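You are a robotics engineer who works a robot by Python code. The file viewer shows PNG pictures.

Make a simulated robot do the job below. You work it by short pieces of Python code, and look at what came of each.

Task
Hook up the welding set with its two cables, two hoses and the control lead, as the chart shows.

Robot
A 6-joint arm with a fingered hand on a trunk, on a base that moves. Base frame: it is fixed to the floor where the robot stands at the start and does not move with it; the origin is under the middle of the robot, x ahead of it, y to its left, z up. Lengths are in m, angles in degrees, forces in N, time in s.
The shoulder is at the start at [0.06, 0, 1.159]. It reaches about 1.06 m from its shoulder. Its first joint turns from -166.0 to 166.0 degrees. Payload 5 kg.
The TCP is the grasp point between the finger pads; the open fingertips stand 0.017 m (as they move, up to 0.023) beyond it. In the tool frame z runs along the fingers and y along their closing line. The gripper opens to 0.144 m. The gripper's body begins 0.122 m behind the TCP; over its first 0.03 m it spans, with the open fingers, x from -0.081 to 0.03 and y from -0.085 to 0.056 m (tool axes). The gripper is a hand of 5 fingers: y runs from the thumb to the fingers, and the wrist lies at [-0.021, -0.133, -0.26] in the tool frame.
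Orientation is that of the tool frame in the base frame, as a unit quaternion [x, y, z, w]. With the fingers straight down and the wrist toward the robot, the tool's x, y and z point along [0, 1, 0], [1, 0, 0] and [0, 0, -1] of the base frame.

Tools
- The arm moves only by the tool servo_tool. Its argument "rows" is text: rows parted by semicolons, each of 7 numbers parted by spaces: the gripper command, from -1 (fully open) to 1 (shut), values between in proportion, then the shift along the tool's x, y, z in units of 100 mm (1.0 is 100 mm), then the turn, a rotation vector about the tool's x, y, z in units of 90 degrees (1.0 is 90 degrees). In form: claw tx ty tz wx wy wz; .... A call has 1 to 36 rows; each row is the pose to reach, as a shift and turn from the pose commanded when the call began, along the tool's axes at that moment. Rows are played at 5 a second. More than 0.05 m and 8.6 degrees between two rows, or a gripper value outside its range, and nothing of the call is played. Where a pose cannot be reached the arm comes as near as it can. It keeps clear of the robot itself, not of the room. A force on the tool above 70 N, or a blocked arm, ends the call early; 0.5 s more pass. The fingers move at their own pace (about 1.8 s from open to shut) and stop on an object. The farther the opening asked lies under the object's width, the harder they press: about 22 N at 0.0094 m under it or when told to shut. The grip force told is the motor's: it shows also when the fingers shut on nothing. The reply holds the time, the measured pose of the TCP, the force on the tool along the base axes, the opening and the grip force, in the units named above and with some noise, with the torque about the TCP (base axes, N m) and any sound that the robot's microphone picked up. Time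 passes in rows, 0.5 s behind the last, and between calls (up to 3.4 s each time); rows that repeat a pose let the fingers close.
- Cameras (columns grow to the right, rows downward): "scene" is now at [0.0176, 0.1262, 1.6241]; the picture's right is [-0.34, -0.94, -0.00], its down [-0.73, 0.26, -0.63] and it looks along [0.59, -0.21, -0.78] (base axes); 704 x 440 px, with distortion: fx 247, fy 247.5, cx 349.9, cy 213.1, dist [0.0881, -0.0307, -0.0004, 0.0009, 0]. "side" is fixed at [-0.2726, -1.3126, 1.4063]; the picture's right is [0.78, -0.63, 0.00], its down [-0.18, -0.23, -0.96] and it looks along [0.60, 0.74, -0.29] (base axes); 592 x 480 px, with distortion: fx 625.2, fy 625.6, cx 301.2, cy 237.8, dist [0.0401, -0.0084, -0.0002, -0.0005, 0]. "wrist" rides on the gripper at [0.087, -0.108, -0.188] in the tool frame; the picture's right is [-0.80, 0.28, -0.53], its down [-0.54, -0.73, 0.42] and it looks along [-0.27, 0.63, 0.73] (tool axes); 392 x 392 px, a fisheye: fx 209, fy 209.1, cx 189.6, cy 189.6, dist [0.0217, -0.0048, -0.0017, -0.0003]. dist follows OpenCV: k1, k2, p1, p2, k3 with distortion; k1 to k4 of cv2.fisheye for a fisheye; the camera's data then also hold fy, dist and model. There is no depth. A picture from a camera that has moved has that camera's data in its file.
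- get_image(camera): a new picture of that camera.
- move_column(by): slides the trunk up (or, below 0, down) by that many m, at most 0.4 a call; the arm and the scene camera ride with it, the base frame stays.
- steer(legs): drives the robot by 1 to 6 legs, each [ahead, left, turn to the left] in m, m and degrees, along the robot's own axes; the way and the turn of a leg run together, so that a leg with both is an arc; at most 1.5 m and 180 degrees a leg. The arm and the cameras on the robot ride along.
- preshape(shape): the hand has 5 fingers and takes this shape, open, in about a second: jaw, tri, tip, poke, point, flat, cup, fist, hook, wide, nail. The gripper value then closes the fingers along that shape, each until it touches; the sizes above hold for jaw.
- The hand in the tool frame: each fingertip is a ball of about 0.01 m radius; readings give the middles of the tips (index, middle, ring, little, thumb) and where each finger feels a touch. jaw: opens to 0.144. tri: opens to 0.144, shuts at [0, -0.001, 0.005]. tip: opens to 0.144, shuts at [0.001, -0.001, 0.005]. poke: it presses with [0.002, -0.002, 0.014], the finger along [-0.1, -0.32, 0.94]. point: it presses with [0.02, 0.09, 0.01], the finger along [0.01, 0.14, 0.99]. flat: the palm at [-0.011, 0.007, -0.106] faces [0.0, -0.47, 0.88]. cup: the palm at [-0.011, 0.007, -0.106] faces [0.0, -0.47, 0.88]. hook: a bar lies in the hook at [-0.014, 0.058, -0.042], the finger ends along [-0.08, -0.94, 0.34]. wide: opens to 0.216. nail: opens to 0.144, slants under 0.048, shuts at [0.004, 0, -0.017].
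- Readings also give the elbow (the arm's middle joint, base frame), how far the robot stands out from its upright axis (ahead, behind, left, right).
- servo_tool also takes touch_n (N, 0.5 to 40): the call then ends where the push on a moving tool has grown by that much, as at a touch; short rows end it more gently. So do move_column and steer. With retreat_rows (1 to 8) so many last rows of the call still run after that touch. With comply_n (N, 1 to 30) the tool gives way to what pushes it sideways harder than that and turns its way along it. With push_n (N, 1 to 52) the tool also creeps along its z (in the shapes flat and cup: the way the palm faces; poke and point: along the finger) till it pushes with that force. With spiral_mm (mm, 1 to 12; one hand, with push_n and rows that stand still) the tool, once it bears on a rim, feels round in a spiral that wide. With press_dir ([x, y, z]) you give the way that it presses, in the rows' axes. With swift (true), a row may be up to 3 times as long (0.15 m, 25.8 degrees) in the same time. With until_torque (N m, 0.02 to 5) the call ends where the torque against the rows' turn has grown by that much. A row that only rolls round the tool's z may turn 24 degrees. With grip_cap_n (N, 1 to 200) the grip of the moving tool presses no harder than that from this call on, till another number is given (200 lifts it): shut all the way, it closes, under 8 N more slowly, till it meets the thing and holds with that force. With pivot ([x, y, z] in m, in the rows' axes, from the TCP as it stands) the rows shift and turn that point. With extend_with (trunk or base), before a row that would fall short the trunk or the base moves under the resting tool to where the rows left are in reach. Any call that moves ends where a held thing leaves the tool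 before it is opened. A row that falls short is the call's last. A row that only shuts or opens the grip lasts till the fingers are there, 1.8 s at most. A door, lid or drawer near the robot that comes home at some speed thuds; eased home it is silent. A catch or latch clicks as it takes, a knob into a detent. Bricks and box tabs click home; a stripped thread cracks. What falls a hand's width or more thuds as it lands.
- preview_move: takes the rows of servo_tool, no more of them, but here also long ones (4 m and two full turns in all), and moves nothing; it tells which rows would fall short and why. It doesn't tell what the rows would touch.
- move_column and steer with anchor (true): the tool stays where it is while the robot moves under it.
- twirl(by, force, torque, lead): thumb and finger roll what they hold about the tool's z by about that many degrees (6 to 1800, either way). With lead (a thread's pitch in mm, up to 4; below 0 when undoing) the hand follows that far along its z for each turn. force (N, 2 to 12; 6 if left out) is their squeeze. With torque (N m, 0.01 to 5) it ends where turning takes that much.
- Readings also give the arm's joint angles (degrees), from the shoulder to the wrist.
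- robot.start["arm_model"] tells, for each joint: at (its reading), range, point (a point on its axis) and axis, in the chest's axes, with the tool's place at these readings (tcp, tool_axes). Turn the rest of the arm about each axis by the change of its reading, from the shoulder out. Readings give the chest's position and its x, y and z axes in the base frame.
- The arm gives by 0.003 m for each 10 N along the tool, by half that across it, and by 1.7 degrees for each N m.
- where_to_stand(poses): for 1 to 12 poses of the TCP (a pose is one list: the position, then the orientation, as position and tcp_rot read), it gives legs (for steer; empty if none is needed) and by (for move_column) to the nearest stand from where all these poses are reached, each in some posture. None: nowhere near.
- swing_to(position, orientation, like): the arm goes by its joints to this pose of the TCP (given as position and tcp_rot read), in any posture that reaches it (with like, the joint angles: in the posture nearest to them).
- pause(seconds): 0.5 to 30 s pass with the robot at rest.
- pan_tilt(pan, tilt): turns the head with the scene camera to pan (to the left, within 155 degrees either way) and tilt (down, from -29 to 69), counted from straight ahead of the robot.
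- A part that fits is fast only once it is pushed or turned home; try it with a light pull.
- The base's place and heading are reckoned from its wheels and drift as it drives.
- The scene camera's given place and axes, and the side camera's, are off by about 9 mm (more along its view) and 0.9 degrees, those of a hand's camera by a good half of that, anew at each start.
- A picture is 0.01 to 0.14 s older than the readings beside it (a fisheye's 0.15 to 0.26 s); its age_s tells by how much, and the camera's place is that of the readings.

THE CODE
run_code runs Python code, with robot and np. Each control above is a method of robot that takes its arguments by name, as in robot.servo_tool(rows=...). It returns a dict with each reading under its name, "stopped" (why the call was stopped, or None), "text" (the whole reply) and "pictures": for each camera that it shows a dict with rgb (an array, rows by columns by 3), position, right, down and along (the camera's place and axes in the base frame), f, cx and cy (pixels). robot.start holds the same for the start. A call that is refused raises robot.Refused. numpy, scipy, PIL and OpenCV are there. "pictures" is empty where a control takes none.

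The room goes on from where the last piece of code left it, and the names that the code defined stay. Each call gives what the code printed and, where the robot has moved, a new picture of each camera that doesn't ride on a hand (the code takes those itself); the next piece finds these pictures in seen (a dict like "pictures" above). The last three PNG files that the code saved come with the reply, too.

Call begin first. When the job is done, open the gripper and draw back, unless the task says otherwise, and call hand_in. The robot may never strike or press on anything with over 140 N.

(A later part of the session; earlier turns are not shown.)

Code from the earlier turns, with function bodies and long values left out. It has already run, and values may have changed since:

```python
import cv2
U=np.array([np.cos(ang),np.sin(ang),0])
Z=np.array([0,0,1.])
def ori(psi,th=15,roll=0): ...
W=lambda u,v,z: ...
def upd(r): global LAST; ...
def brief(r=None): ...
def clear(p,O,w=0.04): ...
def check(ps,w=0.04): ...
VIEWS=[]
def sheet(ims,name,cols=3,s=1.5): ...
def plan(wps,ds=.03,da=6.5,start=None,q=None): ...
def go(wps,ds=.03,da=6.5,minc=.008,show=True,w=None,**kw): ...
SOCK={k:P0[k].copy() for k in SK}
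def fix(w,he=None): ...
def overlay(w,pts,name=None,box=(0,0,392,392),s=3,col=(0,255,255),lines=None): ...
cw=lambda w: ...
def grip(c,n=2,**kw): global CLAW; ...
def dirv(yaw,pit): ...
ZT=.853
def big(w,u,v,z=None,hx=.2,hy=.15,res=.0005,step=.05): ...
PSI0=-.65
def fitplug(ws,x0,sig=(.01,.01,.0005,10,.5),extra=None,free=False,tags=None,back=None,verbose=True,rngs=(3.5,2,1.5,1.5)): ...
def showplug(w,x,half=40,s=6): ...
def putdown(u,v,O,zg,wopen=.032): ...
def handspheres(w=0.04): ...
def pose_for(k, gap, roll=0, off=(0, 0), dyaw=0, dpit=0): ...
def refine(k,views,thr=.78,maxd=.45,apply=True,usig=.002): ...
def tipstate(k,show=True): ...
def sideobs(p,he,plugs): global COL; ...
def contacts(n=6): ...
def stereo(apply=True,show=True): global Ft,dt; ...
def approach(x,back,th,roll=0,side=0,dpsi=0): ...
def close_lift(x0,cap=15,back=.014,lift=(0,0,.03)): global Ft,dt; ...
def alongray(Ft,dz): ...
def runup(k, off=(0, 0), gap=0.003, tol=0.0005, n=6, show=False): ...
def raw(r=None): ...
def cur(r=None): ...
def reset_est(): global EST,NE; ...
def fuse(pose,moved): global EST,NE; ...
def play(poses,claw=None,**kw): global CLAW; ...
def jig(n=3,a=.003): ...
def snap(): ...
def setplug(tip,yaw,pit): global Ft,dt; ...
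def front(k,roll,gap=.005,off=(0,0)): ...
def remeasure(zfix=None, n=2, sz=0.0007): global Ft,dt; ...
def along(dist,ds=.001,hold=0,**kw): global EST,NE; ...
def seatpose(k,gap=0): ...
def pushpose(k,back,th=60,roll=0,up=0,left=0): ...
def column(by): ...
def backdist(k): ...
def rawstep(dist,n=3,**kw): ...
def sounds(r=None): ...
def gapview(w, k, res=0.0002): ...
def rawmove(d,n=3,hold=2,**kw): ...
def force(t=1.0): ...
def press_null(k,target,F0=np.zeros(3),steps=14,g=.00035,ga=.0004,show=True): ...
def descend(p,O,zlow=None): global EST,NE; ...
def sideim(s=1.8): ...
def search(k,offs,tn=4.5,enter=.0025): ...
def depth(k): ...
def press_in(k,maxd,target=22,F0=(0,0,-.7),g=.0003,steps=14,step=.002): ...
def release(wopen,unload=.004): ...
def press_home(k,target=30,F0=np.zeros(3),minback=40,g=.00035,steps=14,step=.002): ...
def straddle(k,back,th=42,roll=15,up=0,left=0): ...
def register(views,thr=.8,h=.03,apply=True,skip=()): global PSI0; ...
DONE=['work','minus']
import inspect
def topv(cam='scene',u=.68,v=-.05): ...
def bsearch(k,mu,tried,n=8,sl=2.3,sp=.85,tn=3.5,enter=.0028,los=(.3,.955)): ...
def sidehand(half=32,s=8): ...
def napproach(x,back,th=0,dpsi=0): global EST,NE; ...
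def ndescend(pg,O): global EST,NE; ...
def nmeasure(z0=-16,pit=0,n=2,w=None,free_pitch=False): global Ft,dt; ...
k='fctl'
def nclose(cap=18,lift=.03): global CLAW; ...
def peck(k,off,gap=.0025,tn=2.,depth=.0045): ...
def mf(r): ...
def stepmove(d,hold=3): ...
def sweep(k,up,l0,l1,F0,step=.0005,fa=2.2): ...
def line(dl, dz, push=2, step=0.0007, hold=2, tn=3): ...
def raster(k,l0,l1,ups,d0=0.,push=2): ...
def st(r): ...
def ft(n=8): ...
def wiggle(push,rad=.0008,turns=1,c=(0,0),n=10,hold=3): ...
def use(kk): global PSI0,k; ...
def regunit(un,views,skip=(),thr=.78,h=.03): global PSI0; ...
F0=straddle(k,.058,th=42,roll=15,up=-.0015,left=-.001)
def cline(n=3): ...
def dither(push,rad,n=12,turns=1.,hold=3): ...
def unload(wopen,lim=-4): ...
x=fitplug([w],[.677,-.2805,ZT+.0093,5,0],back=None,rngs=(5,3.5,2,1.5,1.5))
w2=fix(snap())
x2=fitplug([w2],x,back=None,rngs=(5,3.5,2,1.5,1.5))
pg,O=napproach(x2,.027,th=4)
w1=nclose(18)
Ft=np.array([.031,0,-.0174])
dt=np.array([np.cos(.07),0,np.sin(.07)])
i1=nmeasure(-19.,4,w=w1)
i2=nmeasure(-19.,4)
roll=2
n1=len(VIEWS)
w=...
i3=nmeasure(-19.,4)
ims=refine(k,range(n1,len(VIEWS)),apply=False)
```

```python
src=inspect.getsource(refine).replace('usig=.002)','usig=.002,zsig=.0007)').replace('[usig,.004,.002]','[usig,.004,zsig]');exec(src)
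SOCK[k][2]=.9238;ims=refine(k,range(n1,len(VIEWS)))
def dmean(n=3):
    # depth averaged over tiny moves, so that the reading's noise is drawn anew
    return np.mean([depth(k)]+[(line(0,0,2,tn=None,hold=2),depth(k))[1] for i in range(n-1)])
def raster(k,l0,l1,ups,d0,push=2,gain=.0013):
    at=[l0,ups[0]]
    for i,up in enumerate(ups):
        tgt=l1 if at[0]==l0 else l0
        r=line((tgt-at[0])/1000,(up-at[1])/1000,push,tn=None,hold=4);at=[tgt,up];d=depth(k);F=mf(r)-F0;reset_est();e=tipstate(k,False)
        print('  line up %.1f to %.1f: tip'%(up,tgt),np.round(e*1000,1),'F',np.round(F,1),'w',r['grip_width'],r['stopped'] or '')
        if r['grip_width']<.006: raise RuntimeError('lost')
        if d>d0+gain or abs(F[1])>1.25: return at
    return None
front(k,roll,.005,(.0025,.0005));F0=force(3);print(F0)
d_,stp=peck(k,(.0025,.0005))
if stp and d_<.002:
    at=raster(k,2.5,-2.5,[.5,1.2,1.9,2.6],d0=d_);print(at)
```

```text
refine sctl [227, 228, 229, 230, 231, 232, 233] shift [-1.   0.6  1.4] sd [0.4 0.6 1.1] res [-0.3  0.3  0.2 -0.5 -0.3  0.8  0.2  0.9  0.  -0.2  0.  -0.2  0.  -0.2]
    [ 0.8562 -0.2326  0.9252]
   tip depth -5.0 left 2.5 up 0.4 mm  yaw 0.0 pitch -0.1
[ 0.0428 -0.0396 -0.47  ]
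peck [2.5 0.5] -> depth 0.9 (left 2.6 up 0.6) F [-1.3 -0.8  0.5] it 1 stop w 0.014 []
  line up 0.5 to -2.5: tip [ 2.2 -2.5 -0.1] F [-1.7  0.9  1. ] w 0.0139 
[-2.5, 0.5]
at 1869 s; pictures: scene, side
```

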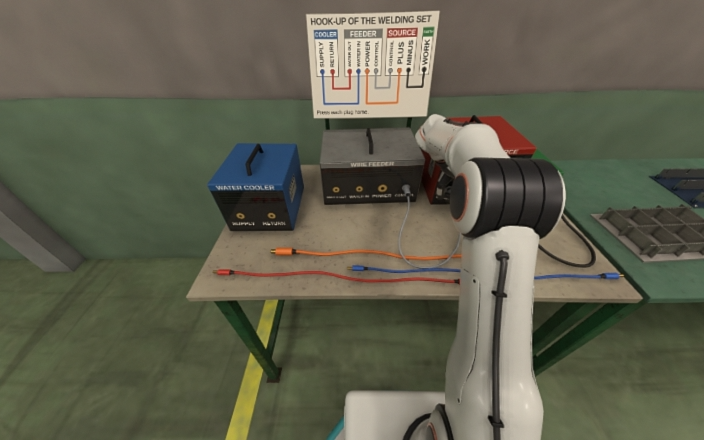

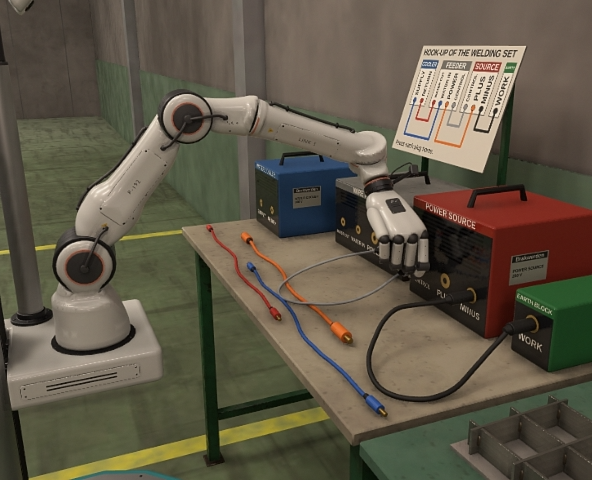

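```python
r=line(.0022,.0013,2.5,step=.0005,tn=None,hold=6);st(r)
for push in (3,4,6):
    F=force(1.5)-F0
    r=line(float(np.clip(F[1]*.0008,-.001,.001)),float(np.clip(F[2]*.0008,-.001,.001)),push,step=.0005,tn=None,hold=7);print(push,np.round(F,1),end='');st(r)
o,F,s2=cline(4)
```

```text
tip [ 2.7 -0.6  1.7] F [-2.6 -0.2  0.2] T [ 0.01 -0.07 -0.02] w 0.0139  []
3 [-2.6 -0.   0.8]  tip [ 2.9 -0.3  2. ] F [-2.9  0.1  0.2] T [ 0.01 -0.06  0.03] w 0.0139  []
4 [-3.4  0.1  0.4]  tip [2.9 0.1 1.9] F [-3.7  0.6  0.1] T [ 0.01 -0.05  0.04] w 0.0139  []
6 [-4.1  0.7  0.5]  tip [ 3.3 -1.   2.1] F [-5.   0.5 -0.1] T [ 0.02 -0.11  0.01] w 0.0139  []
  tcp-S [-38.3   0.  -17.1] F [-5.1  0.1  0.8] line at socket: left 0.5 up -4.9 touch [[4.0, 9.0, -15.0], [4.0, -10.0, -18.0]] []
at 1885 s; pictures: scene, side
```

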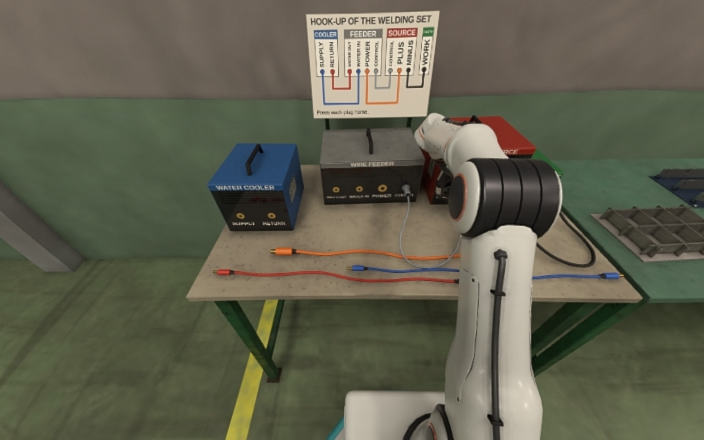

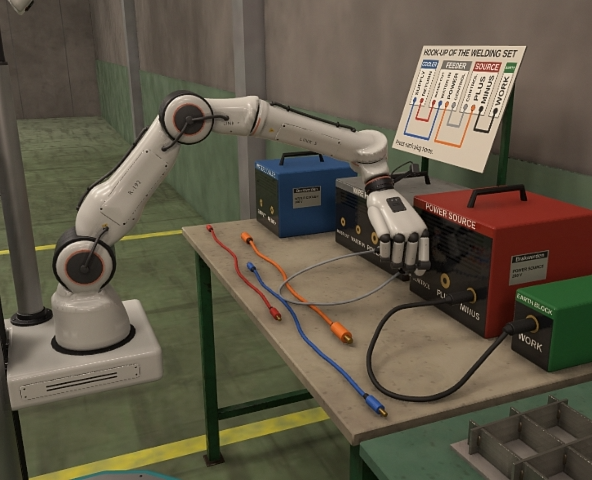

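```python
SOCK[k][2]=.9240
def center(push,n=6,gain=.25,lim=.0009,maxd=None,nn=3,first=None):
    global o
    for i in range(n):
        d=np.clip(-o*gain,-lim,lim)
        r=line(float(d[0]),float(d[1]),push,step=.0005,tn=None,hold=5);reset_est();s_=sounds();print(push,np.round(d*1000,1),s_,end='');o,F,s2=cline(nn)
        if s_ or s2: return 'snap'
        if maxd is not None and (raw()[0]-SOCK[k])@dirv(PSI0,0)>maxd: return 'deep'
    return None
o=np.array([0,-.004]);tipx=(cur()[1]@(Ft+dt*.012))@dirv(PSI0,0);print(tipx)
res=center(7,6,maxd=-tipx+.0065);print(res,tipstate(k))
```

```text
0.04161791587981296
7 [-0.   0.9] []  tcp-S [-34.4   0.7 -13.4] F [-5.5  0.1 -0. ] line at socket: left 0.3 up 2.1 touch [[4.0, 9.0, -16.0], [4.0, -10.0, -18.0]] []
   tip depth 7.2 left -0.3 up 5.6 mm  yaw 0.0 pitch -0.3
deep [ 0.0072 -0.0003  0.0056]
at 1888 s; pictures: scene, side
```

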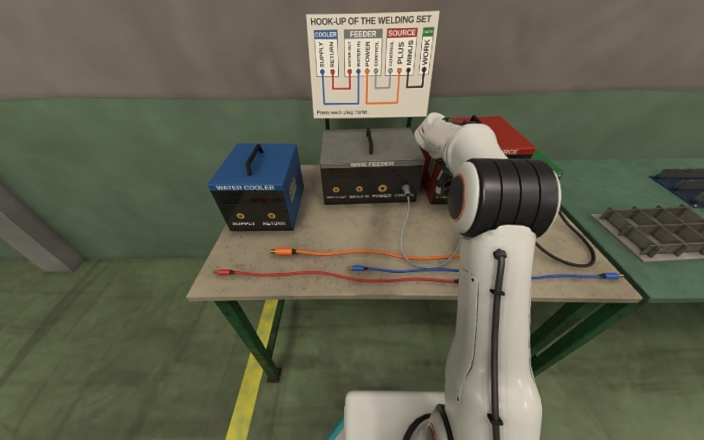

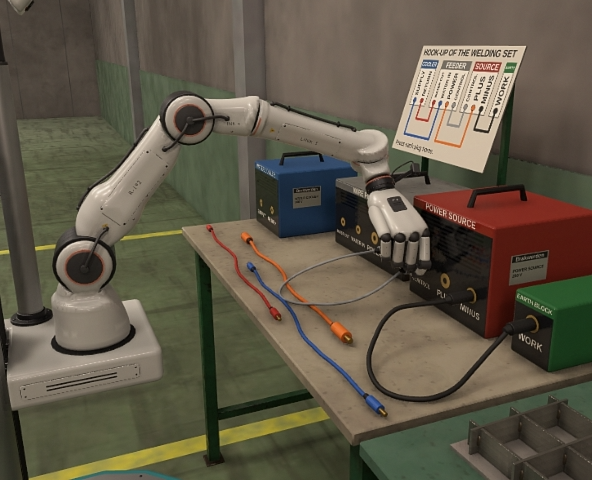

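```python
SOCK[k][2]=.9265;grip(1,2,grip_cap_n=24);o=np.array([0,0.])
for push in (10,14,17,19):
    res=center(push,2,gain=.15,lim=.0007,maxd=-tipx+.0145)
    if res: break
print(res,tipstate(k));brief()
```

```text
10 [-0. -0.] []  tcp-S [-34.1   1.1 -17.5] F [-8.4 -0.1 -0. ] line at socket: left 1.1 up -0.4 touch [[4.0, 10.0, -17.0], [3.0, -10.0, -18.0]] []
10 [-0.2  0.1] []  tcp-S [-33.7   0.6 -17.3] F [-9.2  0.3 -0.1] line at socket: left -0.8 up 2.3 touch [[4.0, 8.0, -16.0], [4.0, -10.0, -18.0]] []
14 [ 0.1 -0.3] []  tcp-S [-32.    0.5 -17. ] F [-13.7  -0.1   0.2] line at socket: left 1.6 up 2.6 touch [[4.0, 10.0, -17.0], [3.0, -10.0, -18.0]] []
14 [-0.2 -0.4] []  tcp-S [-32.1   0.7 -16.9] F [-14.1   0.6   0.7] line at socket: left -0.9 up 1.8 touch [[5.0, 8.0, -17.0], [3.0, -11.0, -17.0]] []
17 [ 0.1 -0.3] []  tcp-S [-31.5   0.5 -17.3] F [-16.4   0.5   0.9] line at socket: left 1.7 up 2.2 touch [[4.0, 9.0, -17.0], [3.0, -10.0, -18.0]] []
17 [-0.3 -0.3] []  tcp-S [-32.6   1.2 -17.8] F [-16.9   0.9   1. ] line at socket: left 1.1 up 2.1 touch [[4.0, 10.0, -17.0], [3.0, -10.0, -19.0]] []
19 [-0.2 -0.3] []  tcp-S [-29.9   0.5 -19.4] F [-15.1   0.4   1. ] line at socket: left -3.1 up -0.3 touch [[3.0, 9.0, -18.0], [1.0, -10.0, -19.0]] []
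19 [0.5 0. ] ['heard: snap']  tcp-S [-27.8   0.8 -18.8] F [-16.3   0.9   1. ] line at socket: left -0.7 up -0.5 touch [[3.0, 9.0, -16.0], [2.0, -10.0, -17.0]] []
   tip depth 13.8 left -0.4 up 0.3 mm  yaw -0.3 pitch 0.0
snap [ 0.0138 -0.0004  0.0003]
t 1913.5 uvz [ 0.8284 -0.2318  0.9077] psi -1.5 th 4.3 roll 1.7 F [-16.8   0.9   0.6] T [ 0.01 -0.29  0.  ] w 0.0131 gf 21.9 q [5.4, 34.2, 0.0, 73.6, -61.1, 82.6, 75.9] stop None
   >> touch: [[0.0031, 0.0093, -0.0165], -, -, -, [0.0025, -0.0103, -0.0171]]
at 1914 s; pictures: scene, side
```

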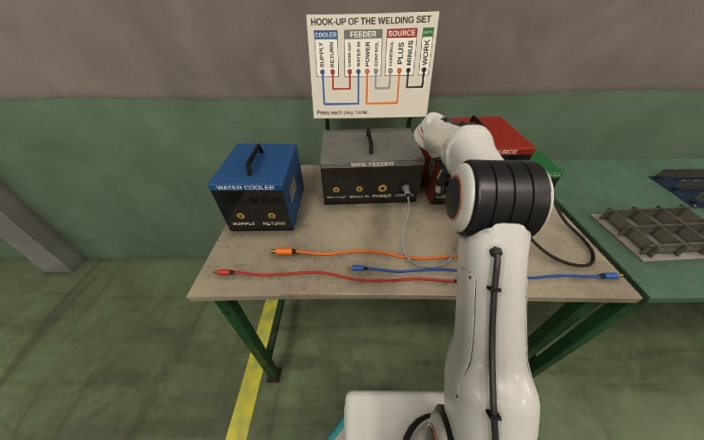

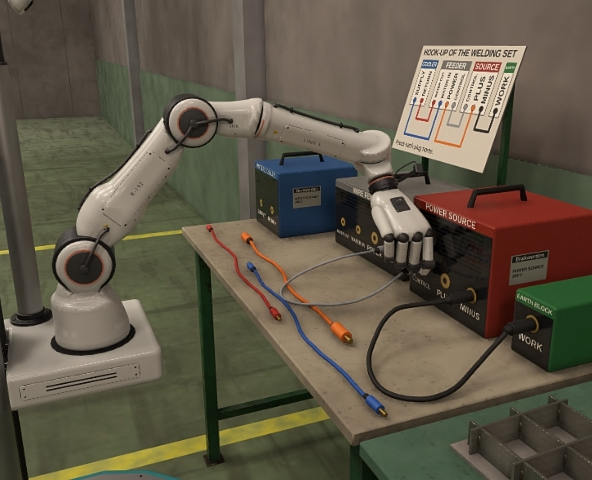

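```python
def pulltest(target=4):
    for i in range(10):
        F=force(.5)
        if F[0]>target-1: break
        rawmove((-min(.003,max(.0008,(target-F[0])*.0002)),0,0))
    print('pull',np.round(F,1),'depth %.1f'%(depth(k)*1000));rawmove((.001,0,0))
pulltest();unload(.032,lim=-4);DONE.append('sctl')
upd(robot.preshape(shape='tri'));grip(cw(.032),2)
go([(W(.745,-.25,.97),ori(0,18,8))],ds=.015,da=4,show=False);jig(2);w=fix(snap());g1=gapview(w,k)
go([(W(.60,-.30,.98),ori(-50,6,0))],ds=.02,da=5,show=False);jig(2);w2=fix(snap())
sheet([big(w2,.66,-.25,hx=.25,hy=.2,res=.0006),np.asarray(sideim(2)),cv2.resize(g1,None,fx=1.5,fy=1.5)],'a.png',2,1)
```

```text
pull [ 4.5  1.6 -1.5] depth 12.2
t 1928.5 uvz [ 0.8018 -0.2333  0.9577] psi -1.3 th 4.1 roll 1.7 F [-0.1  0.1  0. ] T [ 0.    0.   -0.02] w 0.0309 gf 0.1 q [5.7, 27.5, 0.0, 76.9, -61.7, 85.4, 72.4] stop None
camera ahead of panel by -0.085, dist 0.277
at 1940 s; pictures: scene, side, a.png
```

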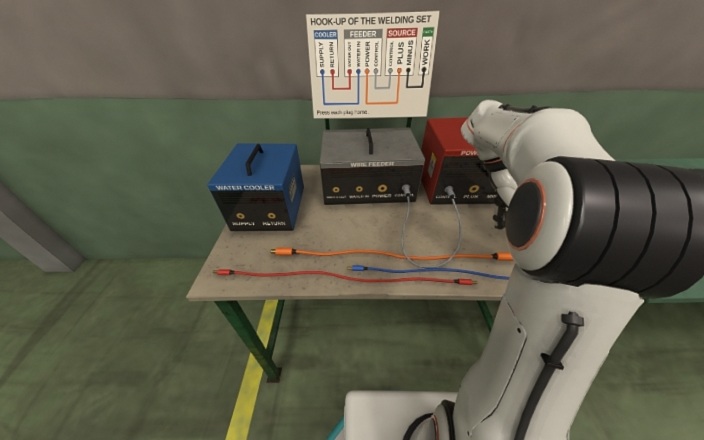

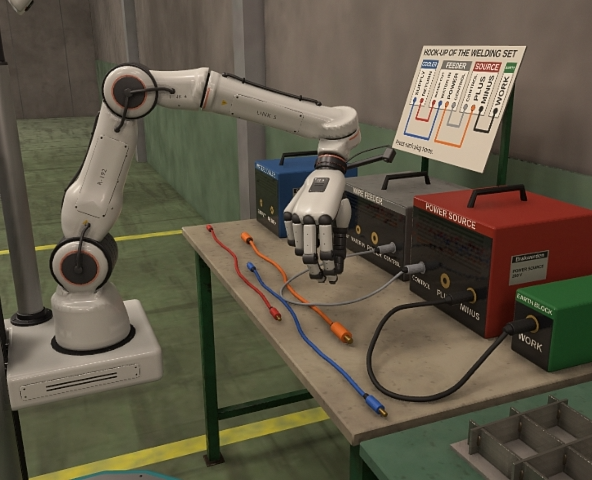

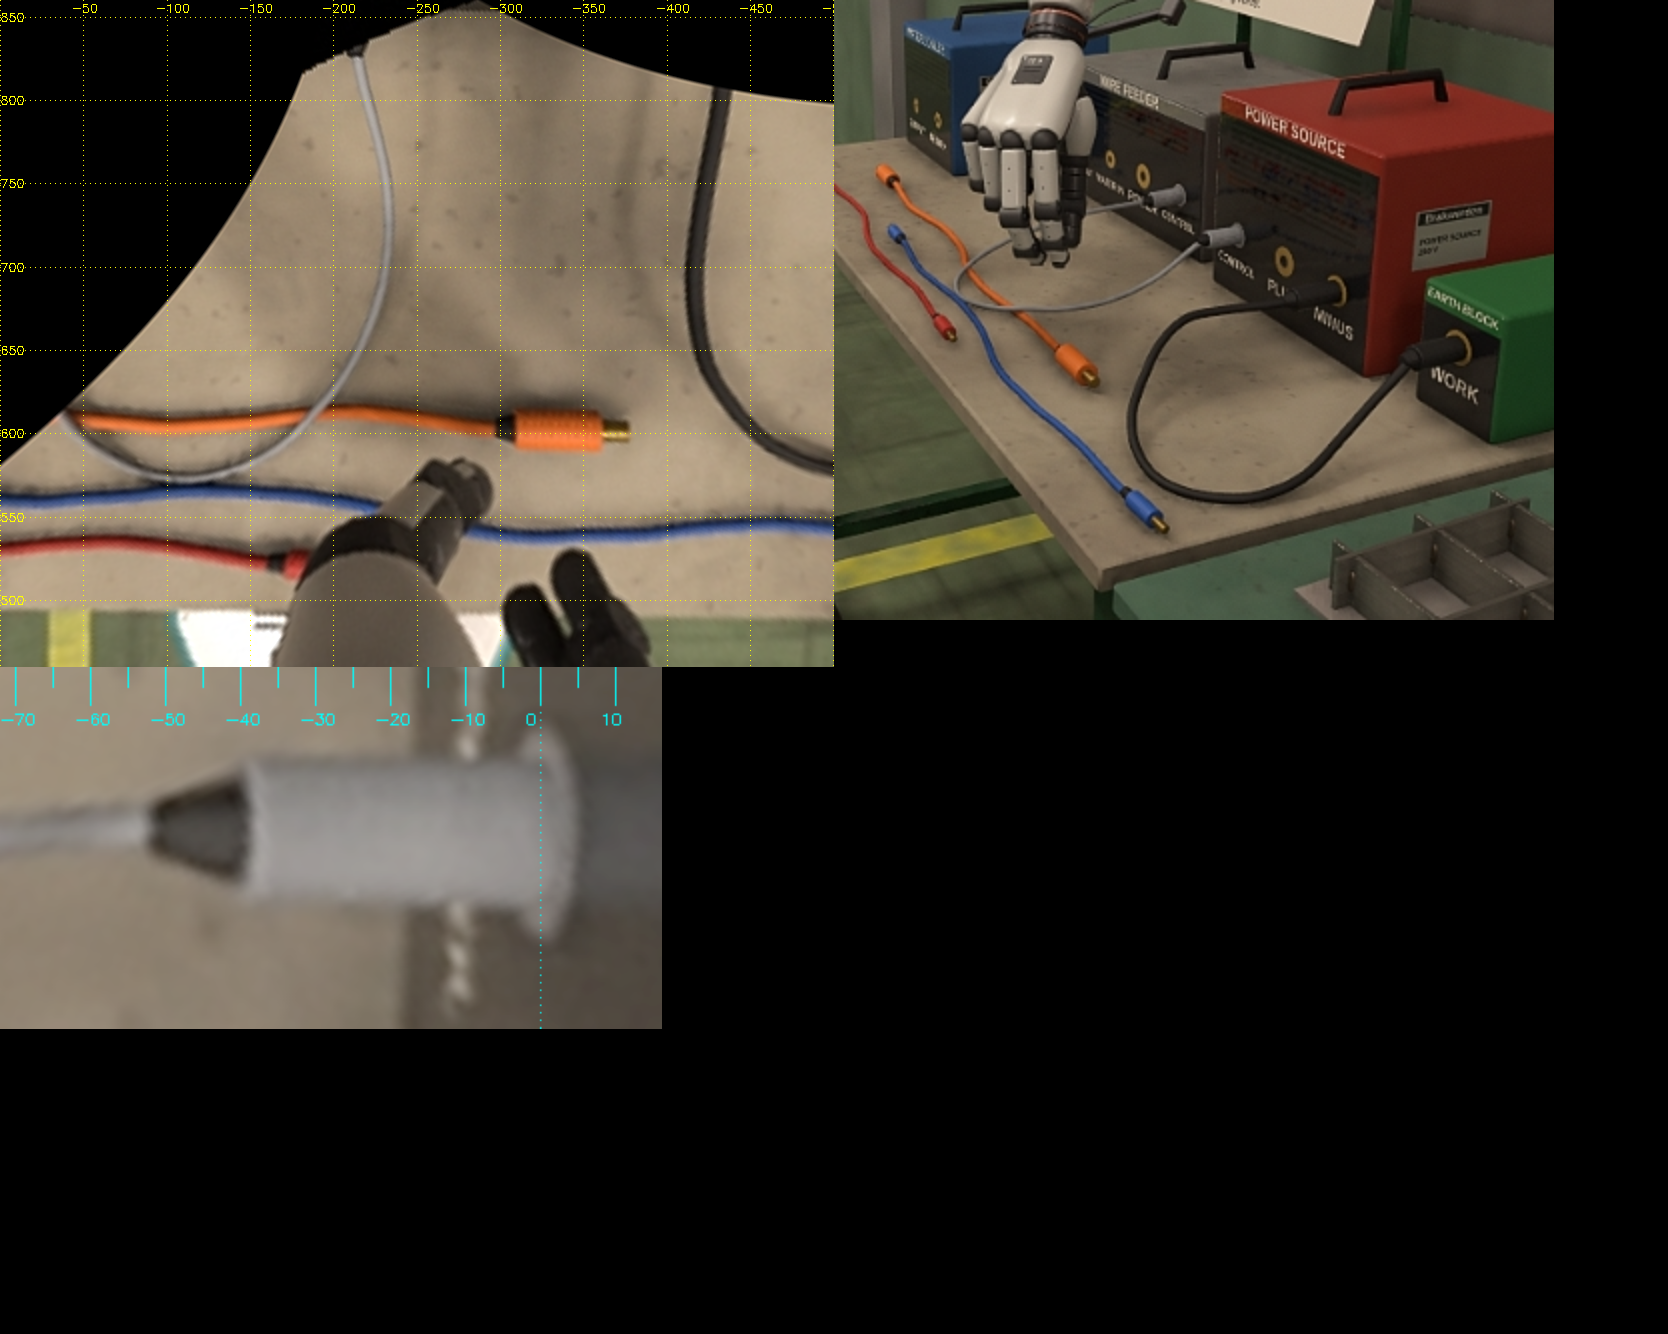

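```python
COL='orange';xo=fitplug([w2],[.602,-.361,ZT+.0115,-89,0],back=None,rngs=(5,3.5,2,1.5,1.5))
O=approach(xo,.032,4)
ims=close_lift(xo,cap=18,lift=(0,0,.03));contacts(2)
use('plus');SOCK[k][2]=.926
for rl in (0,5,10,15,22): print(rl,clear(*pose_for(k,-.017,rl),.021))
sheet([np.asarray(i) for i in ims]+[np.asarray(sideim(1.5))],'a.png',3,1)
```

```text
plug orange [  0.6029  -0.3575   0.8644 -91.7057   0.0726] n [78] cost 4.1 
clear ((0.0658, 'src', 18), 0.0005)
t 1948.1 uvz [ 0.6047 -0.3264  0.8685] psi -91.8 th 3.8 roll 0.2 F [ 0.9 -0.2  0.3] T [ 0.    0.03 -0.05] w 0.0281 gf 0.1 q [22.9, 35.1, 0.0, 78.4, -59.4, 124.4, 118.1] stop stopped in row 12: the force on the tool changed by as much as was asked; the commanded pose now lies on the row's line, as far along as the tool got
   >> touch: [-, [-0.0184, 0.0214, 0.0171], -, -, -]
   >> stopped in row 12: the force on the tool changed by as much as was asked; the commanded pose now lies on the row's line, as far along as the tool got
t 1949.4 uvz [ 0.6046 -0.3265  0.8685] psi -91.8 th 3.8 roll 0.2 F [-0.2 -0.1  0.2] T [-0.01  0.02 -0.05] w 0.0171 gf 18.0 q [22.9, 35.0, 0.0, 78.5, -59.3, 124.3, 118.3] stop None
   >> touch: [[0.0121, 0.0111, 0.0056], [-0.0131, 0.0122, 0.0051], -, -, [-0.0003, -0.0119, 0.0051]]
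   tips [[0.0125, 0.0189, 0.0062], [-0.0131, 0.0203, 0.0062], [0.0, -0.0204, 0.0047]]
plug orange [  0.6039  -0.3589   0.8645 -89.545   -0.0209] n [42] cost 6.2 
   in hand  F mm [33.  -1.   6.3] yaw(y) -2.2 pitch(z) 4.0 axis at x=0 [0.  0.3 4. ]
t 1951.6 uvz [ 0.6031 -0.3258  0.8991] psi -91.8 th 3.8 roll 0.4 F [-0.2  0.1 -1.4] T [-0.    0.01 -0.01] w 0.0169 gf 18.0 q [22.9, 33.3, 0.0, 76.9, -62.8, 129.5, 114.0] stop None
   >> touch: [[0.0132, 0.0109, 0.0059], [-0.0122, 0.0114, 0.0037], -, -, [0.0009, -0.0119, 0.005]]
   tips [[0.0125, 0.0189, 0.0062], [-0.0124, 0.0205, 0.0049], [0.0, -0.0204, 0.0047]]
   in hand  F mm [33.  -1.   6.5] yaw(y) -2.0 pitch(z) 4.2 axis at x=0 [0.  0.2 4.1]
   contacts [[12.8, 10.7, 5.5], [-12.1, 12.3, 3.5], [0.6, -11.7, 4.8]] tips [[12.5, 18.9, 6.2], [-12.4, 20.5, 4.9], [0.0, -20.4, 4.7]] w 16.9
0 ((0.0033, 'src', 9), 0.0615)
5 ((0.0034, 'src', 9), 0.0599)
10 ((0.0036, 'src', 9), 0.0582)
15 ((0.0037, 'src', 9), 0.0565)
22 ((-0.0029, 'srcH', 17), 0.0543)
at 1953 s; pictures: scene, side, a.png
```

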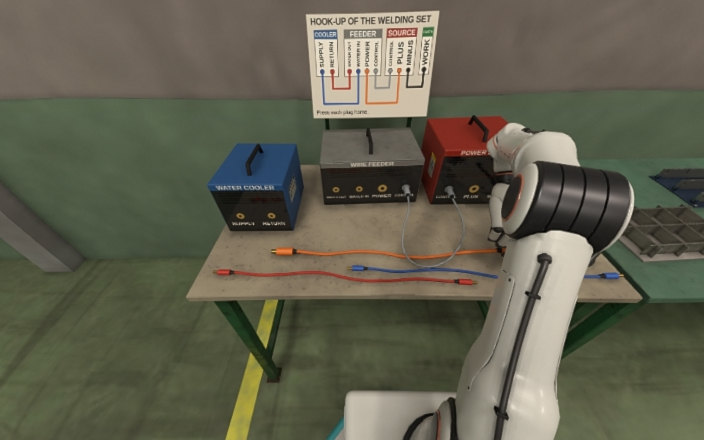

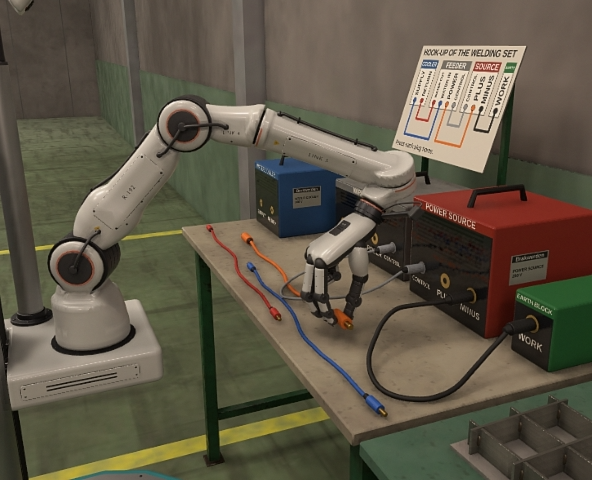

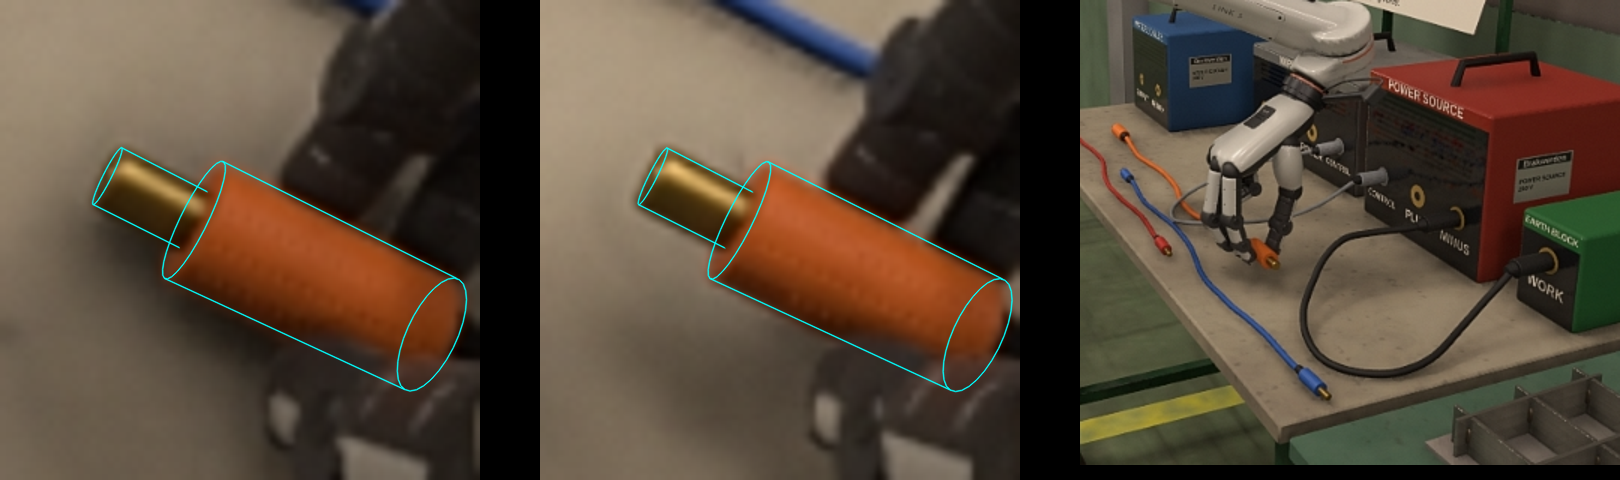

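```python
roll=6;n1=len(VIEWS)
go([(W(.58,-.36,.915),ori(-85,4)),(W(.565,-.42,.93),ori(-70,4)),(W(.58,-.42,.94),ori(-40,4)),(W(.62,-.36,.935),ori(-15,4))],ds=.01,da=4,show=False);jig(2);snap()
go([pose_for(k,.135,roll)],ds=.01,da=3,show=False);jig(3);w=fix(snap())
for gap,rl in ((.12,20),(.11,-6),(.10,roll),(.088,roll)):
    go([pose_for(k,gap,rl)],ds=.008,da=3,show=False);jig(2);w=fix(snap())
i3=remeasure((3.3,4.));ims=refine(k,range(n1,len(VIEWS)),zsig=.001);contacts(2)
sheet([np.asarray(i3),np.asarray(overlay(w,[],s=1.25)),np.asarray(sideim(1.4))]+[cv2.resize(i,None,fx=3,fy=3) for i in ims[:5]],'a.png',4,.98)
```

```text
in hand tip [49.8 -0.1  6.8] F mm [32.8 -0.3  5.6] yaw(y) 0.8 pitch(z) 4.0 axis at x=0 [ 0.  -0.8  3.3]
refine plus [239, 240, 241, 242, 243, 244, 245] shift [-1.6  1.8  0.2] sd [0.3 0.3 0.9] res [-0.4 -0.2  0.3  0.2 -0.4  1.4  0.1 -0.2  0.1 -0.1  0.1 -0.1  0.1 -0.1]
    [ 0.8544 -0.3195  0.9262]
   contacts [[11.6, 12.5, 5.8], [-13.0, 12.1, 4.6], [-0.2, -11.8, 5.1]] tips [[12.3, 18.4, 5.7], [-12.6, 19.0, 5.6], [0.2, -19.7, 3.3]] w 16.4
at 1982 s; pictures: scene, side, a.png
```

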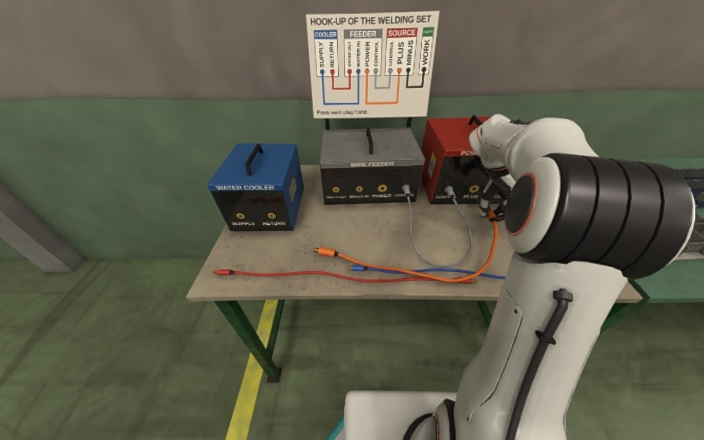

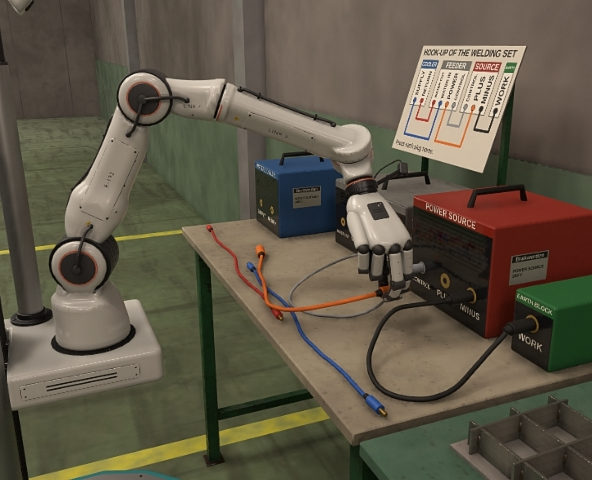

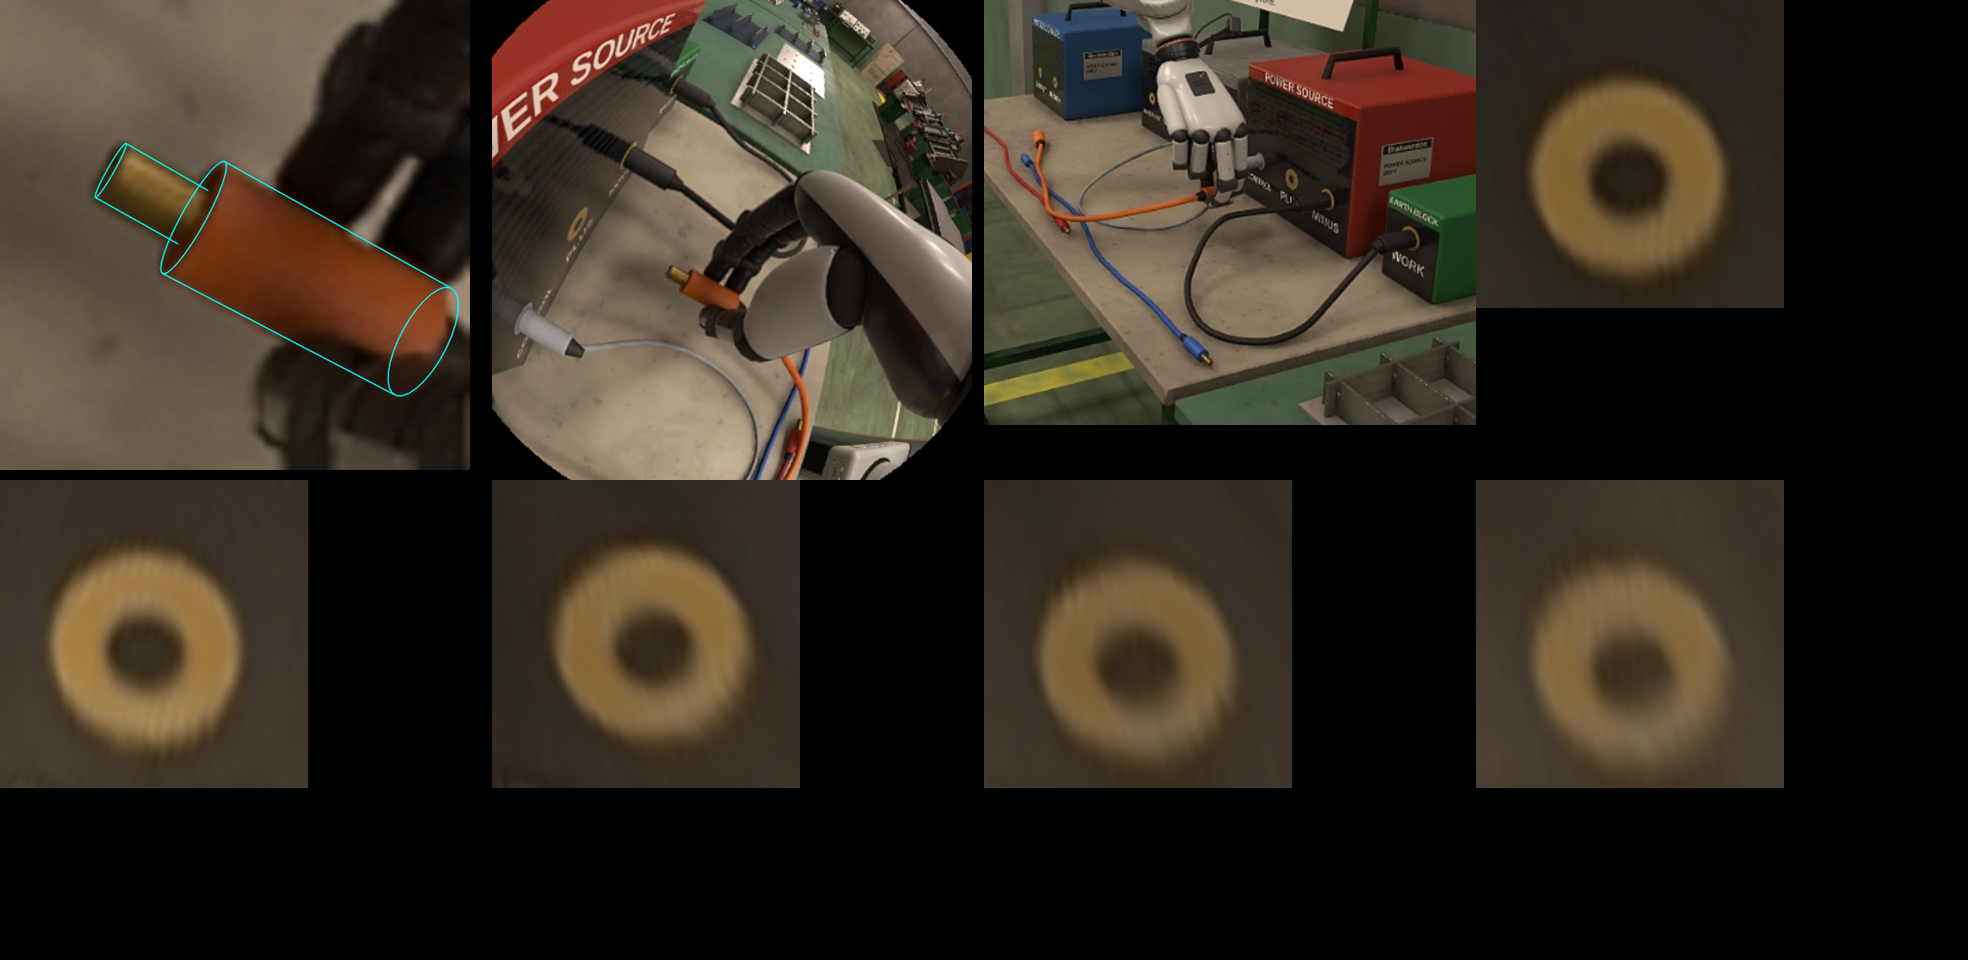

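```python
front(k,roll,.005,(0,.001));F0=force(3);print(F0);T0=ft(6)[1];print(T0)
d_,stp=peck(k,(0,.001),depth=.006)
if stp and d_<.0015:
    line(.0025,0,2,tn=None);at=raster(k,2.5,-2.5,[1.,2.,0.,3.,-1.],d0=d_);print(at)
brief()
```

```text
tip depth -5.0 left 0.0 up 0.7 mm  yaw 0.0 pitch -0.0
[ 0.0487  0.1184 -0.89  ]
[ 0.0033 -0.0233 -0.0417]
peck [0. 1.] -> depth 5.9 (left 0.1 up 0.9) F [ 0.5 -0.8 -0.5] it 1 FREE w 0.0167 []
t 2004.7 uvz [ 0.8096 -0.3199  0.9304] psi -0.3 th 3.8 roll 6.2 F [ 0.5 -0.8 -0.5] T [ 0.   -0.05 -0.12] w 0.0167 gf 17.6 q [15.4, 32.8, 0.0, 71.3, -53.7, 78.7, 63.6] stop None
   >> touch: [[0.0117, 0.0126, 0.0057], [-0.0133, 0.0123, 0.005], -, -, [-0.0009, -0.0118, 0.005]]
at 2005 s; pictures: scene, side
```

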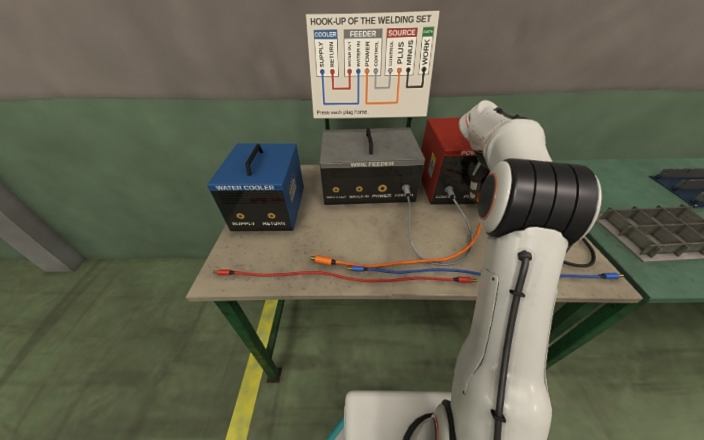

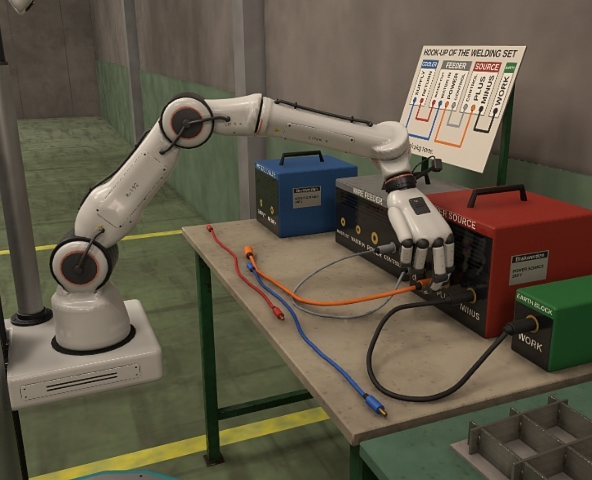

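```python
src=inspect.getsource(cline).replace('T=np.mean(T,0);','T=np.mean(T,0)-T0;');exec(src)
tipx=(cur()[1]@(Ft+dt*.017))@dirv(PSI0,0)
r=line(-.0005,0,3,tn=None,hold=8);st(r);r=line(0,0,5,tn=None,hold=8);st(r)
grip(1,2,grip_cap_n=24);o=np.array([0,0.])
for push in (8,12,15,17,19):
    res=center(push,2,gain=.15,lim=.0007,maxd=-tipx+.0195)
    if res: break
print(res,tipstate(k));brief()
```

```text
tip [ 6.5 -0.6  1.3] F [-2.9 -0.4 -1.1] T [-0.05  0.05 -0.07] w 0.0167  []
  tip [ 7.8 -1.4  0.6] F [-3.8 -0.5 -1.4] T [ 0.    0.   -0.12] w 0.0167  []
8 [-0. -0.] []  tcp-S [-42.1  -2.    4. ] F [-6.9 -0.1  0. ] line at socket: left -3.4 up -1.4 touch [[12.0, 12.0, 6.0], [-13.0, 12.0, 5.0], [0.0, -12.0, 5.0]] []
8 [0.5 0.2] []  tcp-S [-38.8  -1.5   4.6] F [-4.7  0.   0.4] line at socket: left -5.8 up 6.6 touch [[12.0, 12.0, 6.0], [-13.0, 10.0, 5.0], [-0.0, -12.0, 6.0]] []
12 [ 0.7 -0.7] []  tcp-S [-35.8  -1.5   3.6] F [-10.3  -0.7   1.2] line at socket: left -5.5 up -1.7 touch [[11.0, 11.0, 6.0], [-13.0, 12.0, 5.0], [-1.0, -12.0, 5.0]] []
12 [0.7 0.3] []  tcp-S [-35.5  -1.1   4. ] F [-12.2  -1.6   0.3] line at socket: left -3.4 up -1.5 touch [[11.0, 12.0, 6.0], [-13.0, 12.0, 5.0], [-1.0, -12.0, 5.0]] []
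15 [0.5 0.2] []  tcp-S [-35.3   1.    4.7] F [-15.1  -1.7   0.5] line at socket: left 1.9 up 2.0 touch [[11.0, 13.0, 6.0], [-12.0, 12.0, 5.0], [-0.0, -12.0, 6.0]] []
15 [-0.3 -0.3] []  tcp-S [-35.1   0.6   4.2] F [-16.   -0.6   1.2] line at socket: left -0.3 up 0.7 touch [[11.0, 12.0, 6.0], [-12.0, 12.0, 5.0], [-1.0, -12.0, 5.0]] []
17 [ 0.  -0.1] []  tcp-S [-32.9  -0.5   3.6] F [-12.8  -1.9   1.2] line at socket: left -3.1 up -3.5 touch [[12.0, 12.0, 6.0], [-14.0, 12.0, 4.0], [-1.0, -12.0, 5.0]] []
17 [0.5 0.5] []  tcp-S [-32.1  -0.3   4.1] F [-15.5  -2.1   0.3] line at socket: left -3.6 up 2.0 touch [[11.0, 12.0, 6.0], [-13.0, 12.0, 5.0], [-3.0, -12.0, 6.0]] []
19 [ 0.5 -0.3] []  tcp-S [-31.4  -0.2   5.1] F [-17.7  -2.3   1. ] line at socket: left -2.9 up 0.2 touch [[12.0, 12.0, 6.0], [-14.0, 12.0, 4.0], [-3.0, -12.0, 5.0]] []
19 [ 0.4 -0. ] []  tcp-S [-31.    0.1   5.2] F [-18.1  -3.3   0.9] line at socket: left -1.9 up 0.6 touch [[12.0, 11.0, 6.0], [-13.0, 12.0, 5.0], [-4.0, -13.0, 5.0]] []
   tip depth 19.1 left 0.3 up 1.3 mm  yaw -0.6 pitch -0.8
None [0.0191 0.0003 0.0013]
t 2041.8 uvz [ 0.8234 -0.3193  0.9314] psi -0.9 th 3.2 roll 6.2 F [-18.1  -3.2   0. ] T [-0.01  0.09 -0.2 ] w 0.0175 gf 22.4 q [14.9, 36.2, 0.0, 66.0, -54.6, 82.0, 61.9] stop None
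   >> touch: [[0.0121, 0.0114, 0.0063], [-0.0131, 0.0119, 0.0047], -, -, [-0.0045, -0.0127, 0.0047]]
at 2042 s; pictures: scene, side
```

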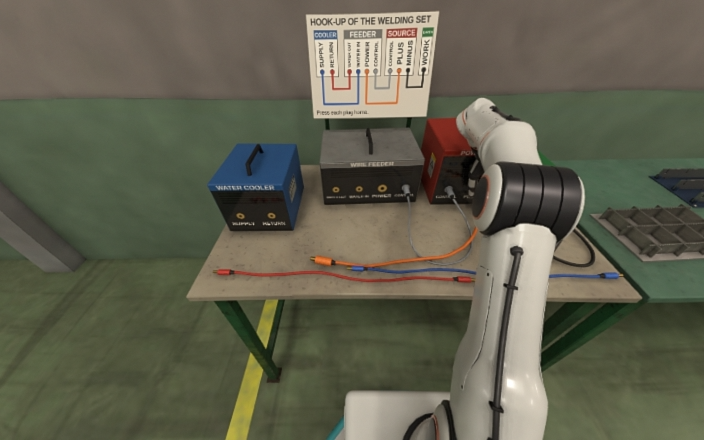

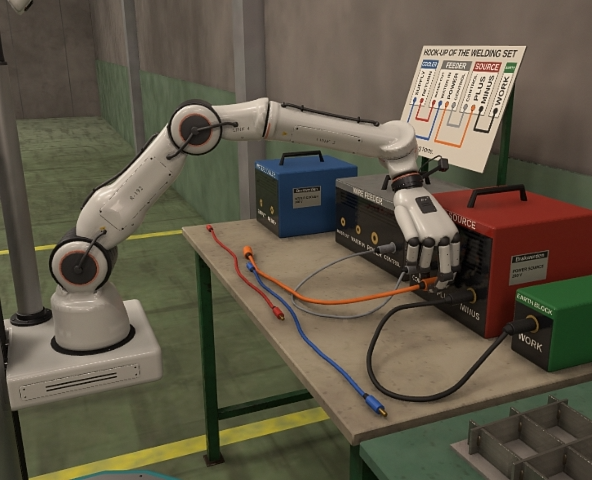

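```python
unload(.034,lim=-4)
upd(robot.preshape(shape='tip'));grip(cw(.028),2,grip_cap_n=16)
for th_,rl in ((42,15),(42,8),(35,8),(35,15),(30,5)):
    p,O=pushpose(k,.068,th_,rl,-.001);ps,Q,e,stp=plan([(p-O[:,2]*.045+Z*.01,O),(p,O),(p+U*.012,O)],.015,4);print(th_,rl,'%.4f %.1f'%(e,stp),np.round(Q[-1]),check(ps,.028))
```

```text
t 2049.9 uvz [ 0.8001 -0.3241  0.9789] psi -0.4 th 3.6 roll 6.1 F [ 0.3 -0.2  0.4] T [-0.01 -0.    0.  ] w 0.0323 gf 0.2 q [15.9, 30.5, 0.0, 68.0, -54.7, 84.6, 57.9] stop None
42 15 0.0000 6.1 [ 23.  13.   0. 110. -41.  21. 111.] ((0.0368, 'src', 0), 0.0462)
42 8 0.0000 10.0 [ 21.  12.   0. 112. -67.  23. 134.] ((0.0367, 'src', 0), 0.049)
35 8 0.0000 6.6 [ 20.  14.   0. 107. -53.  31. 112.] ((0.0368, 'src', 0), 0.0503)
35 15 0.0000 5.5 [ 23.  15.   0. 104. -34.  31.  95.] ((0.0368, 'src', 0), 0.0475)
30 5 0.0000 6.7 [ 18.  16.   0. 103. -55.  38. 106.] ((0.0363, 'src', 0), 0.0526)
at 2054 s; pictures: scene, side
```

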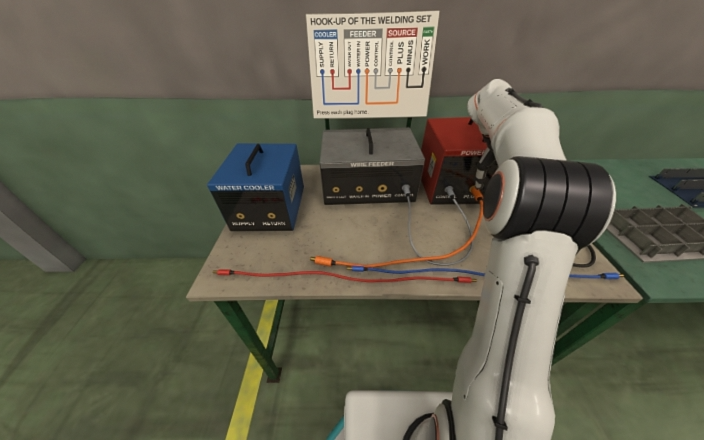

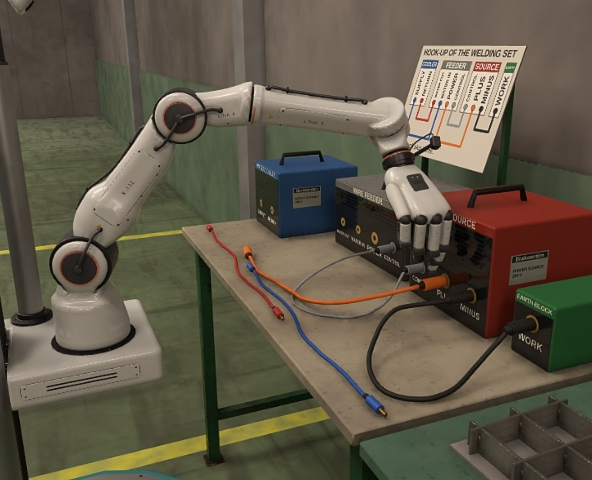

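```python
F0=straddle(k,.068,th=38,roll=10,up=.0005);w0=fix(snap())
T0=np.zeros(3)
sheet([np.asarray(overlay(w0,[],box=(95,175,255,305),s=4.5)),cv2.resize(gapview(w0,k),None,fx=1.5,fy=1.5)],'a.png',3,1);print(F0)
```

```text
t 2065.1 uvz [ 0.7826 -0.3196  0.9297] psi -8.3 th 37.4 roll 9.8 F [0.5 1.1 1.4] T [ 0.03 -0.01  0.01] w 0.0251 gf 0.0 q [21.1, 11.9, 0.0, 110.1, -51.9, 26.7, 115.0] stop None
camera ahead of panel by -0.117, dist 0.254
[-0.1187 -0.1285  0.13  ]
at 2066 s; pictures: scene, side, a.png
```

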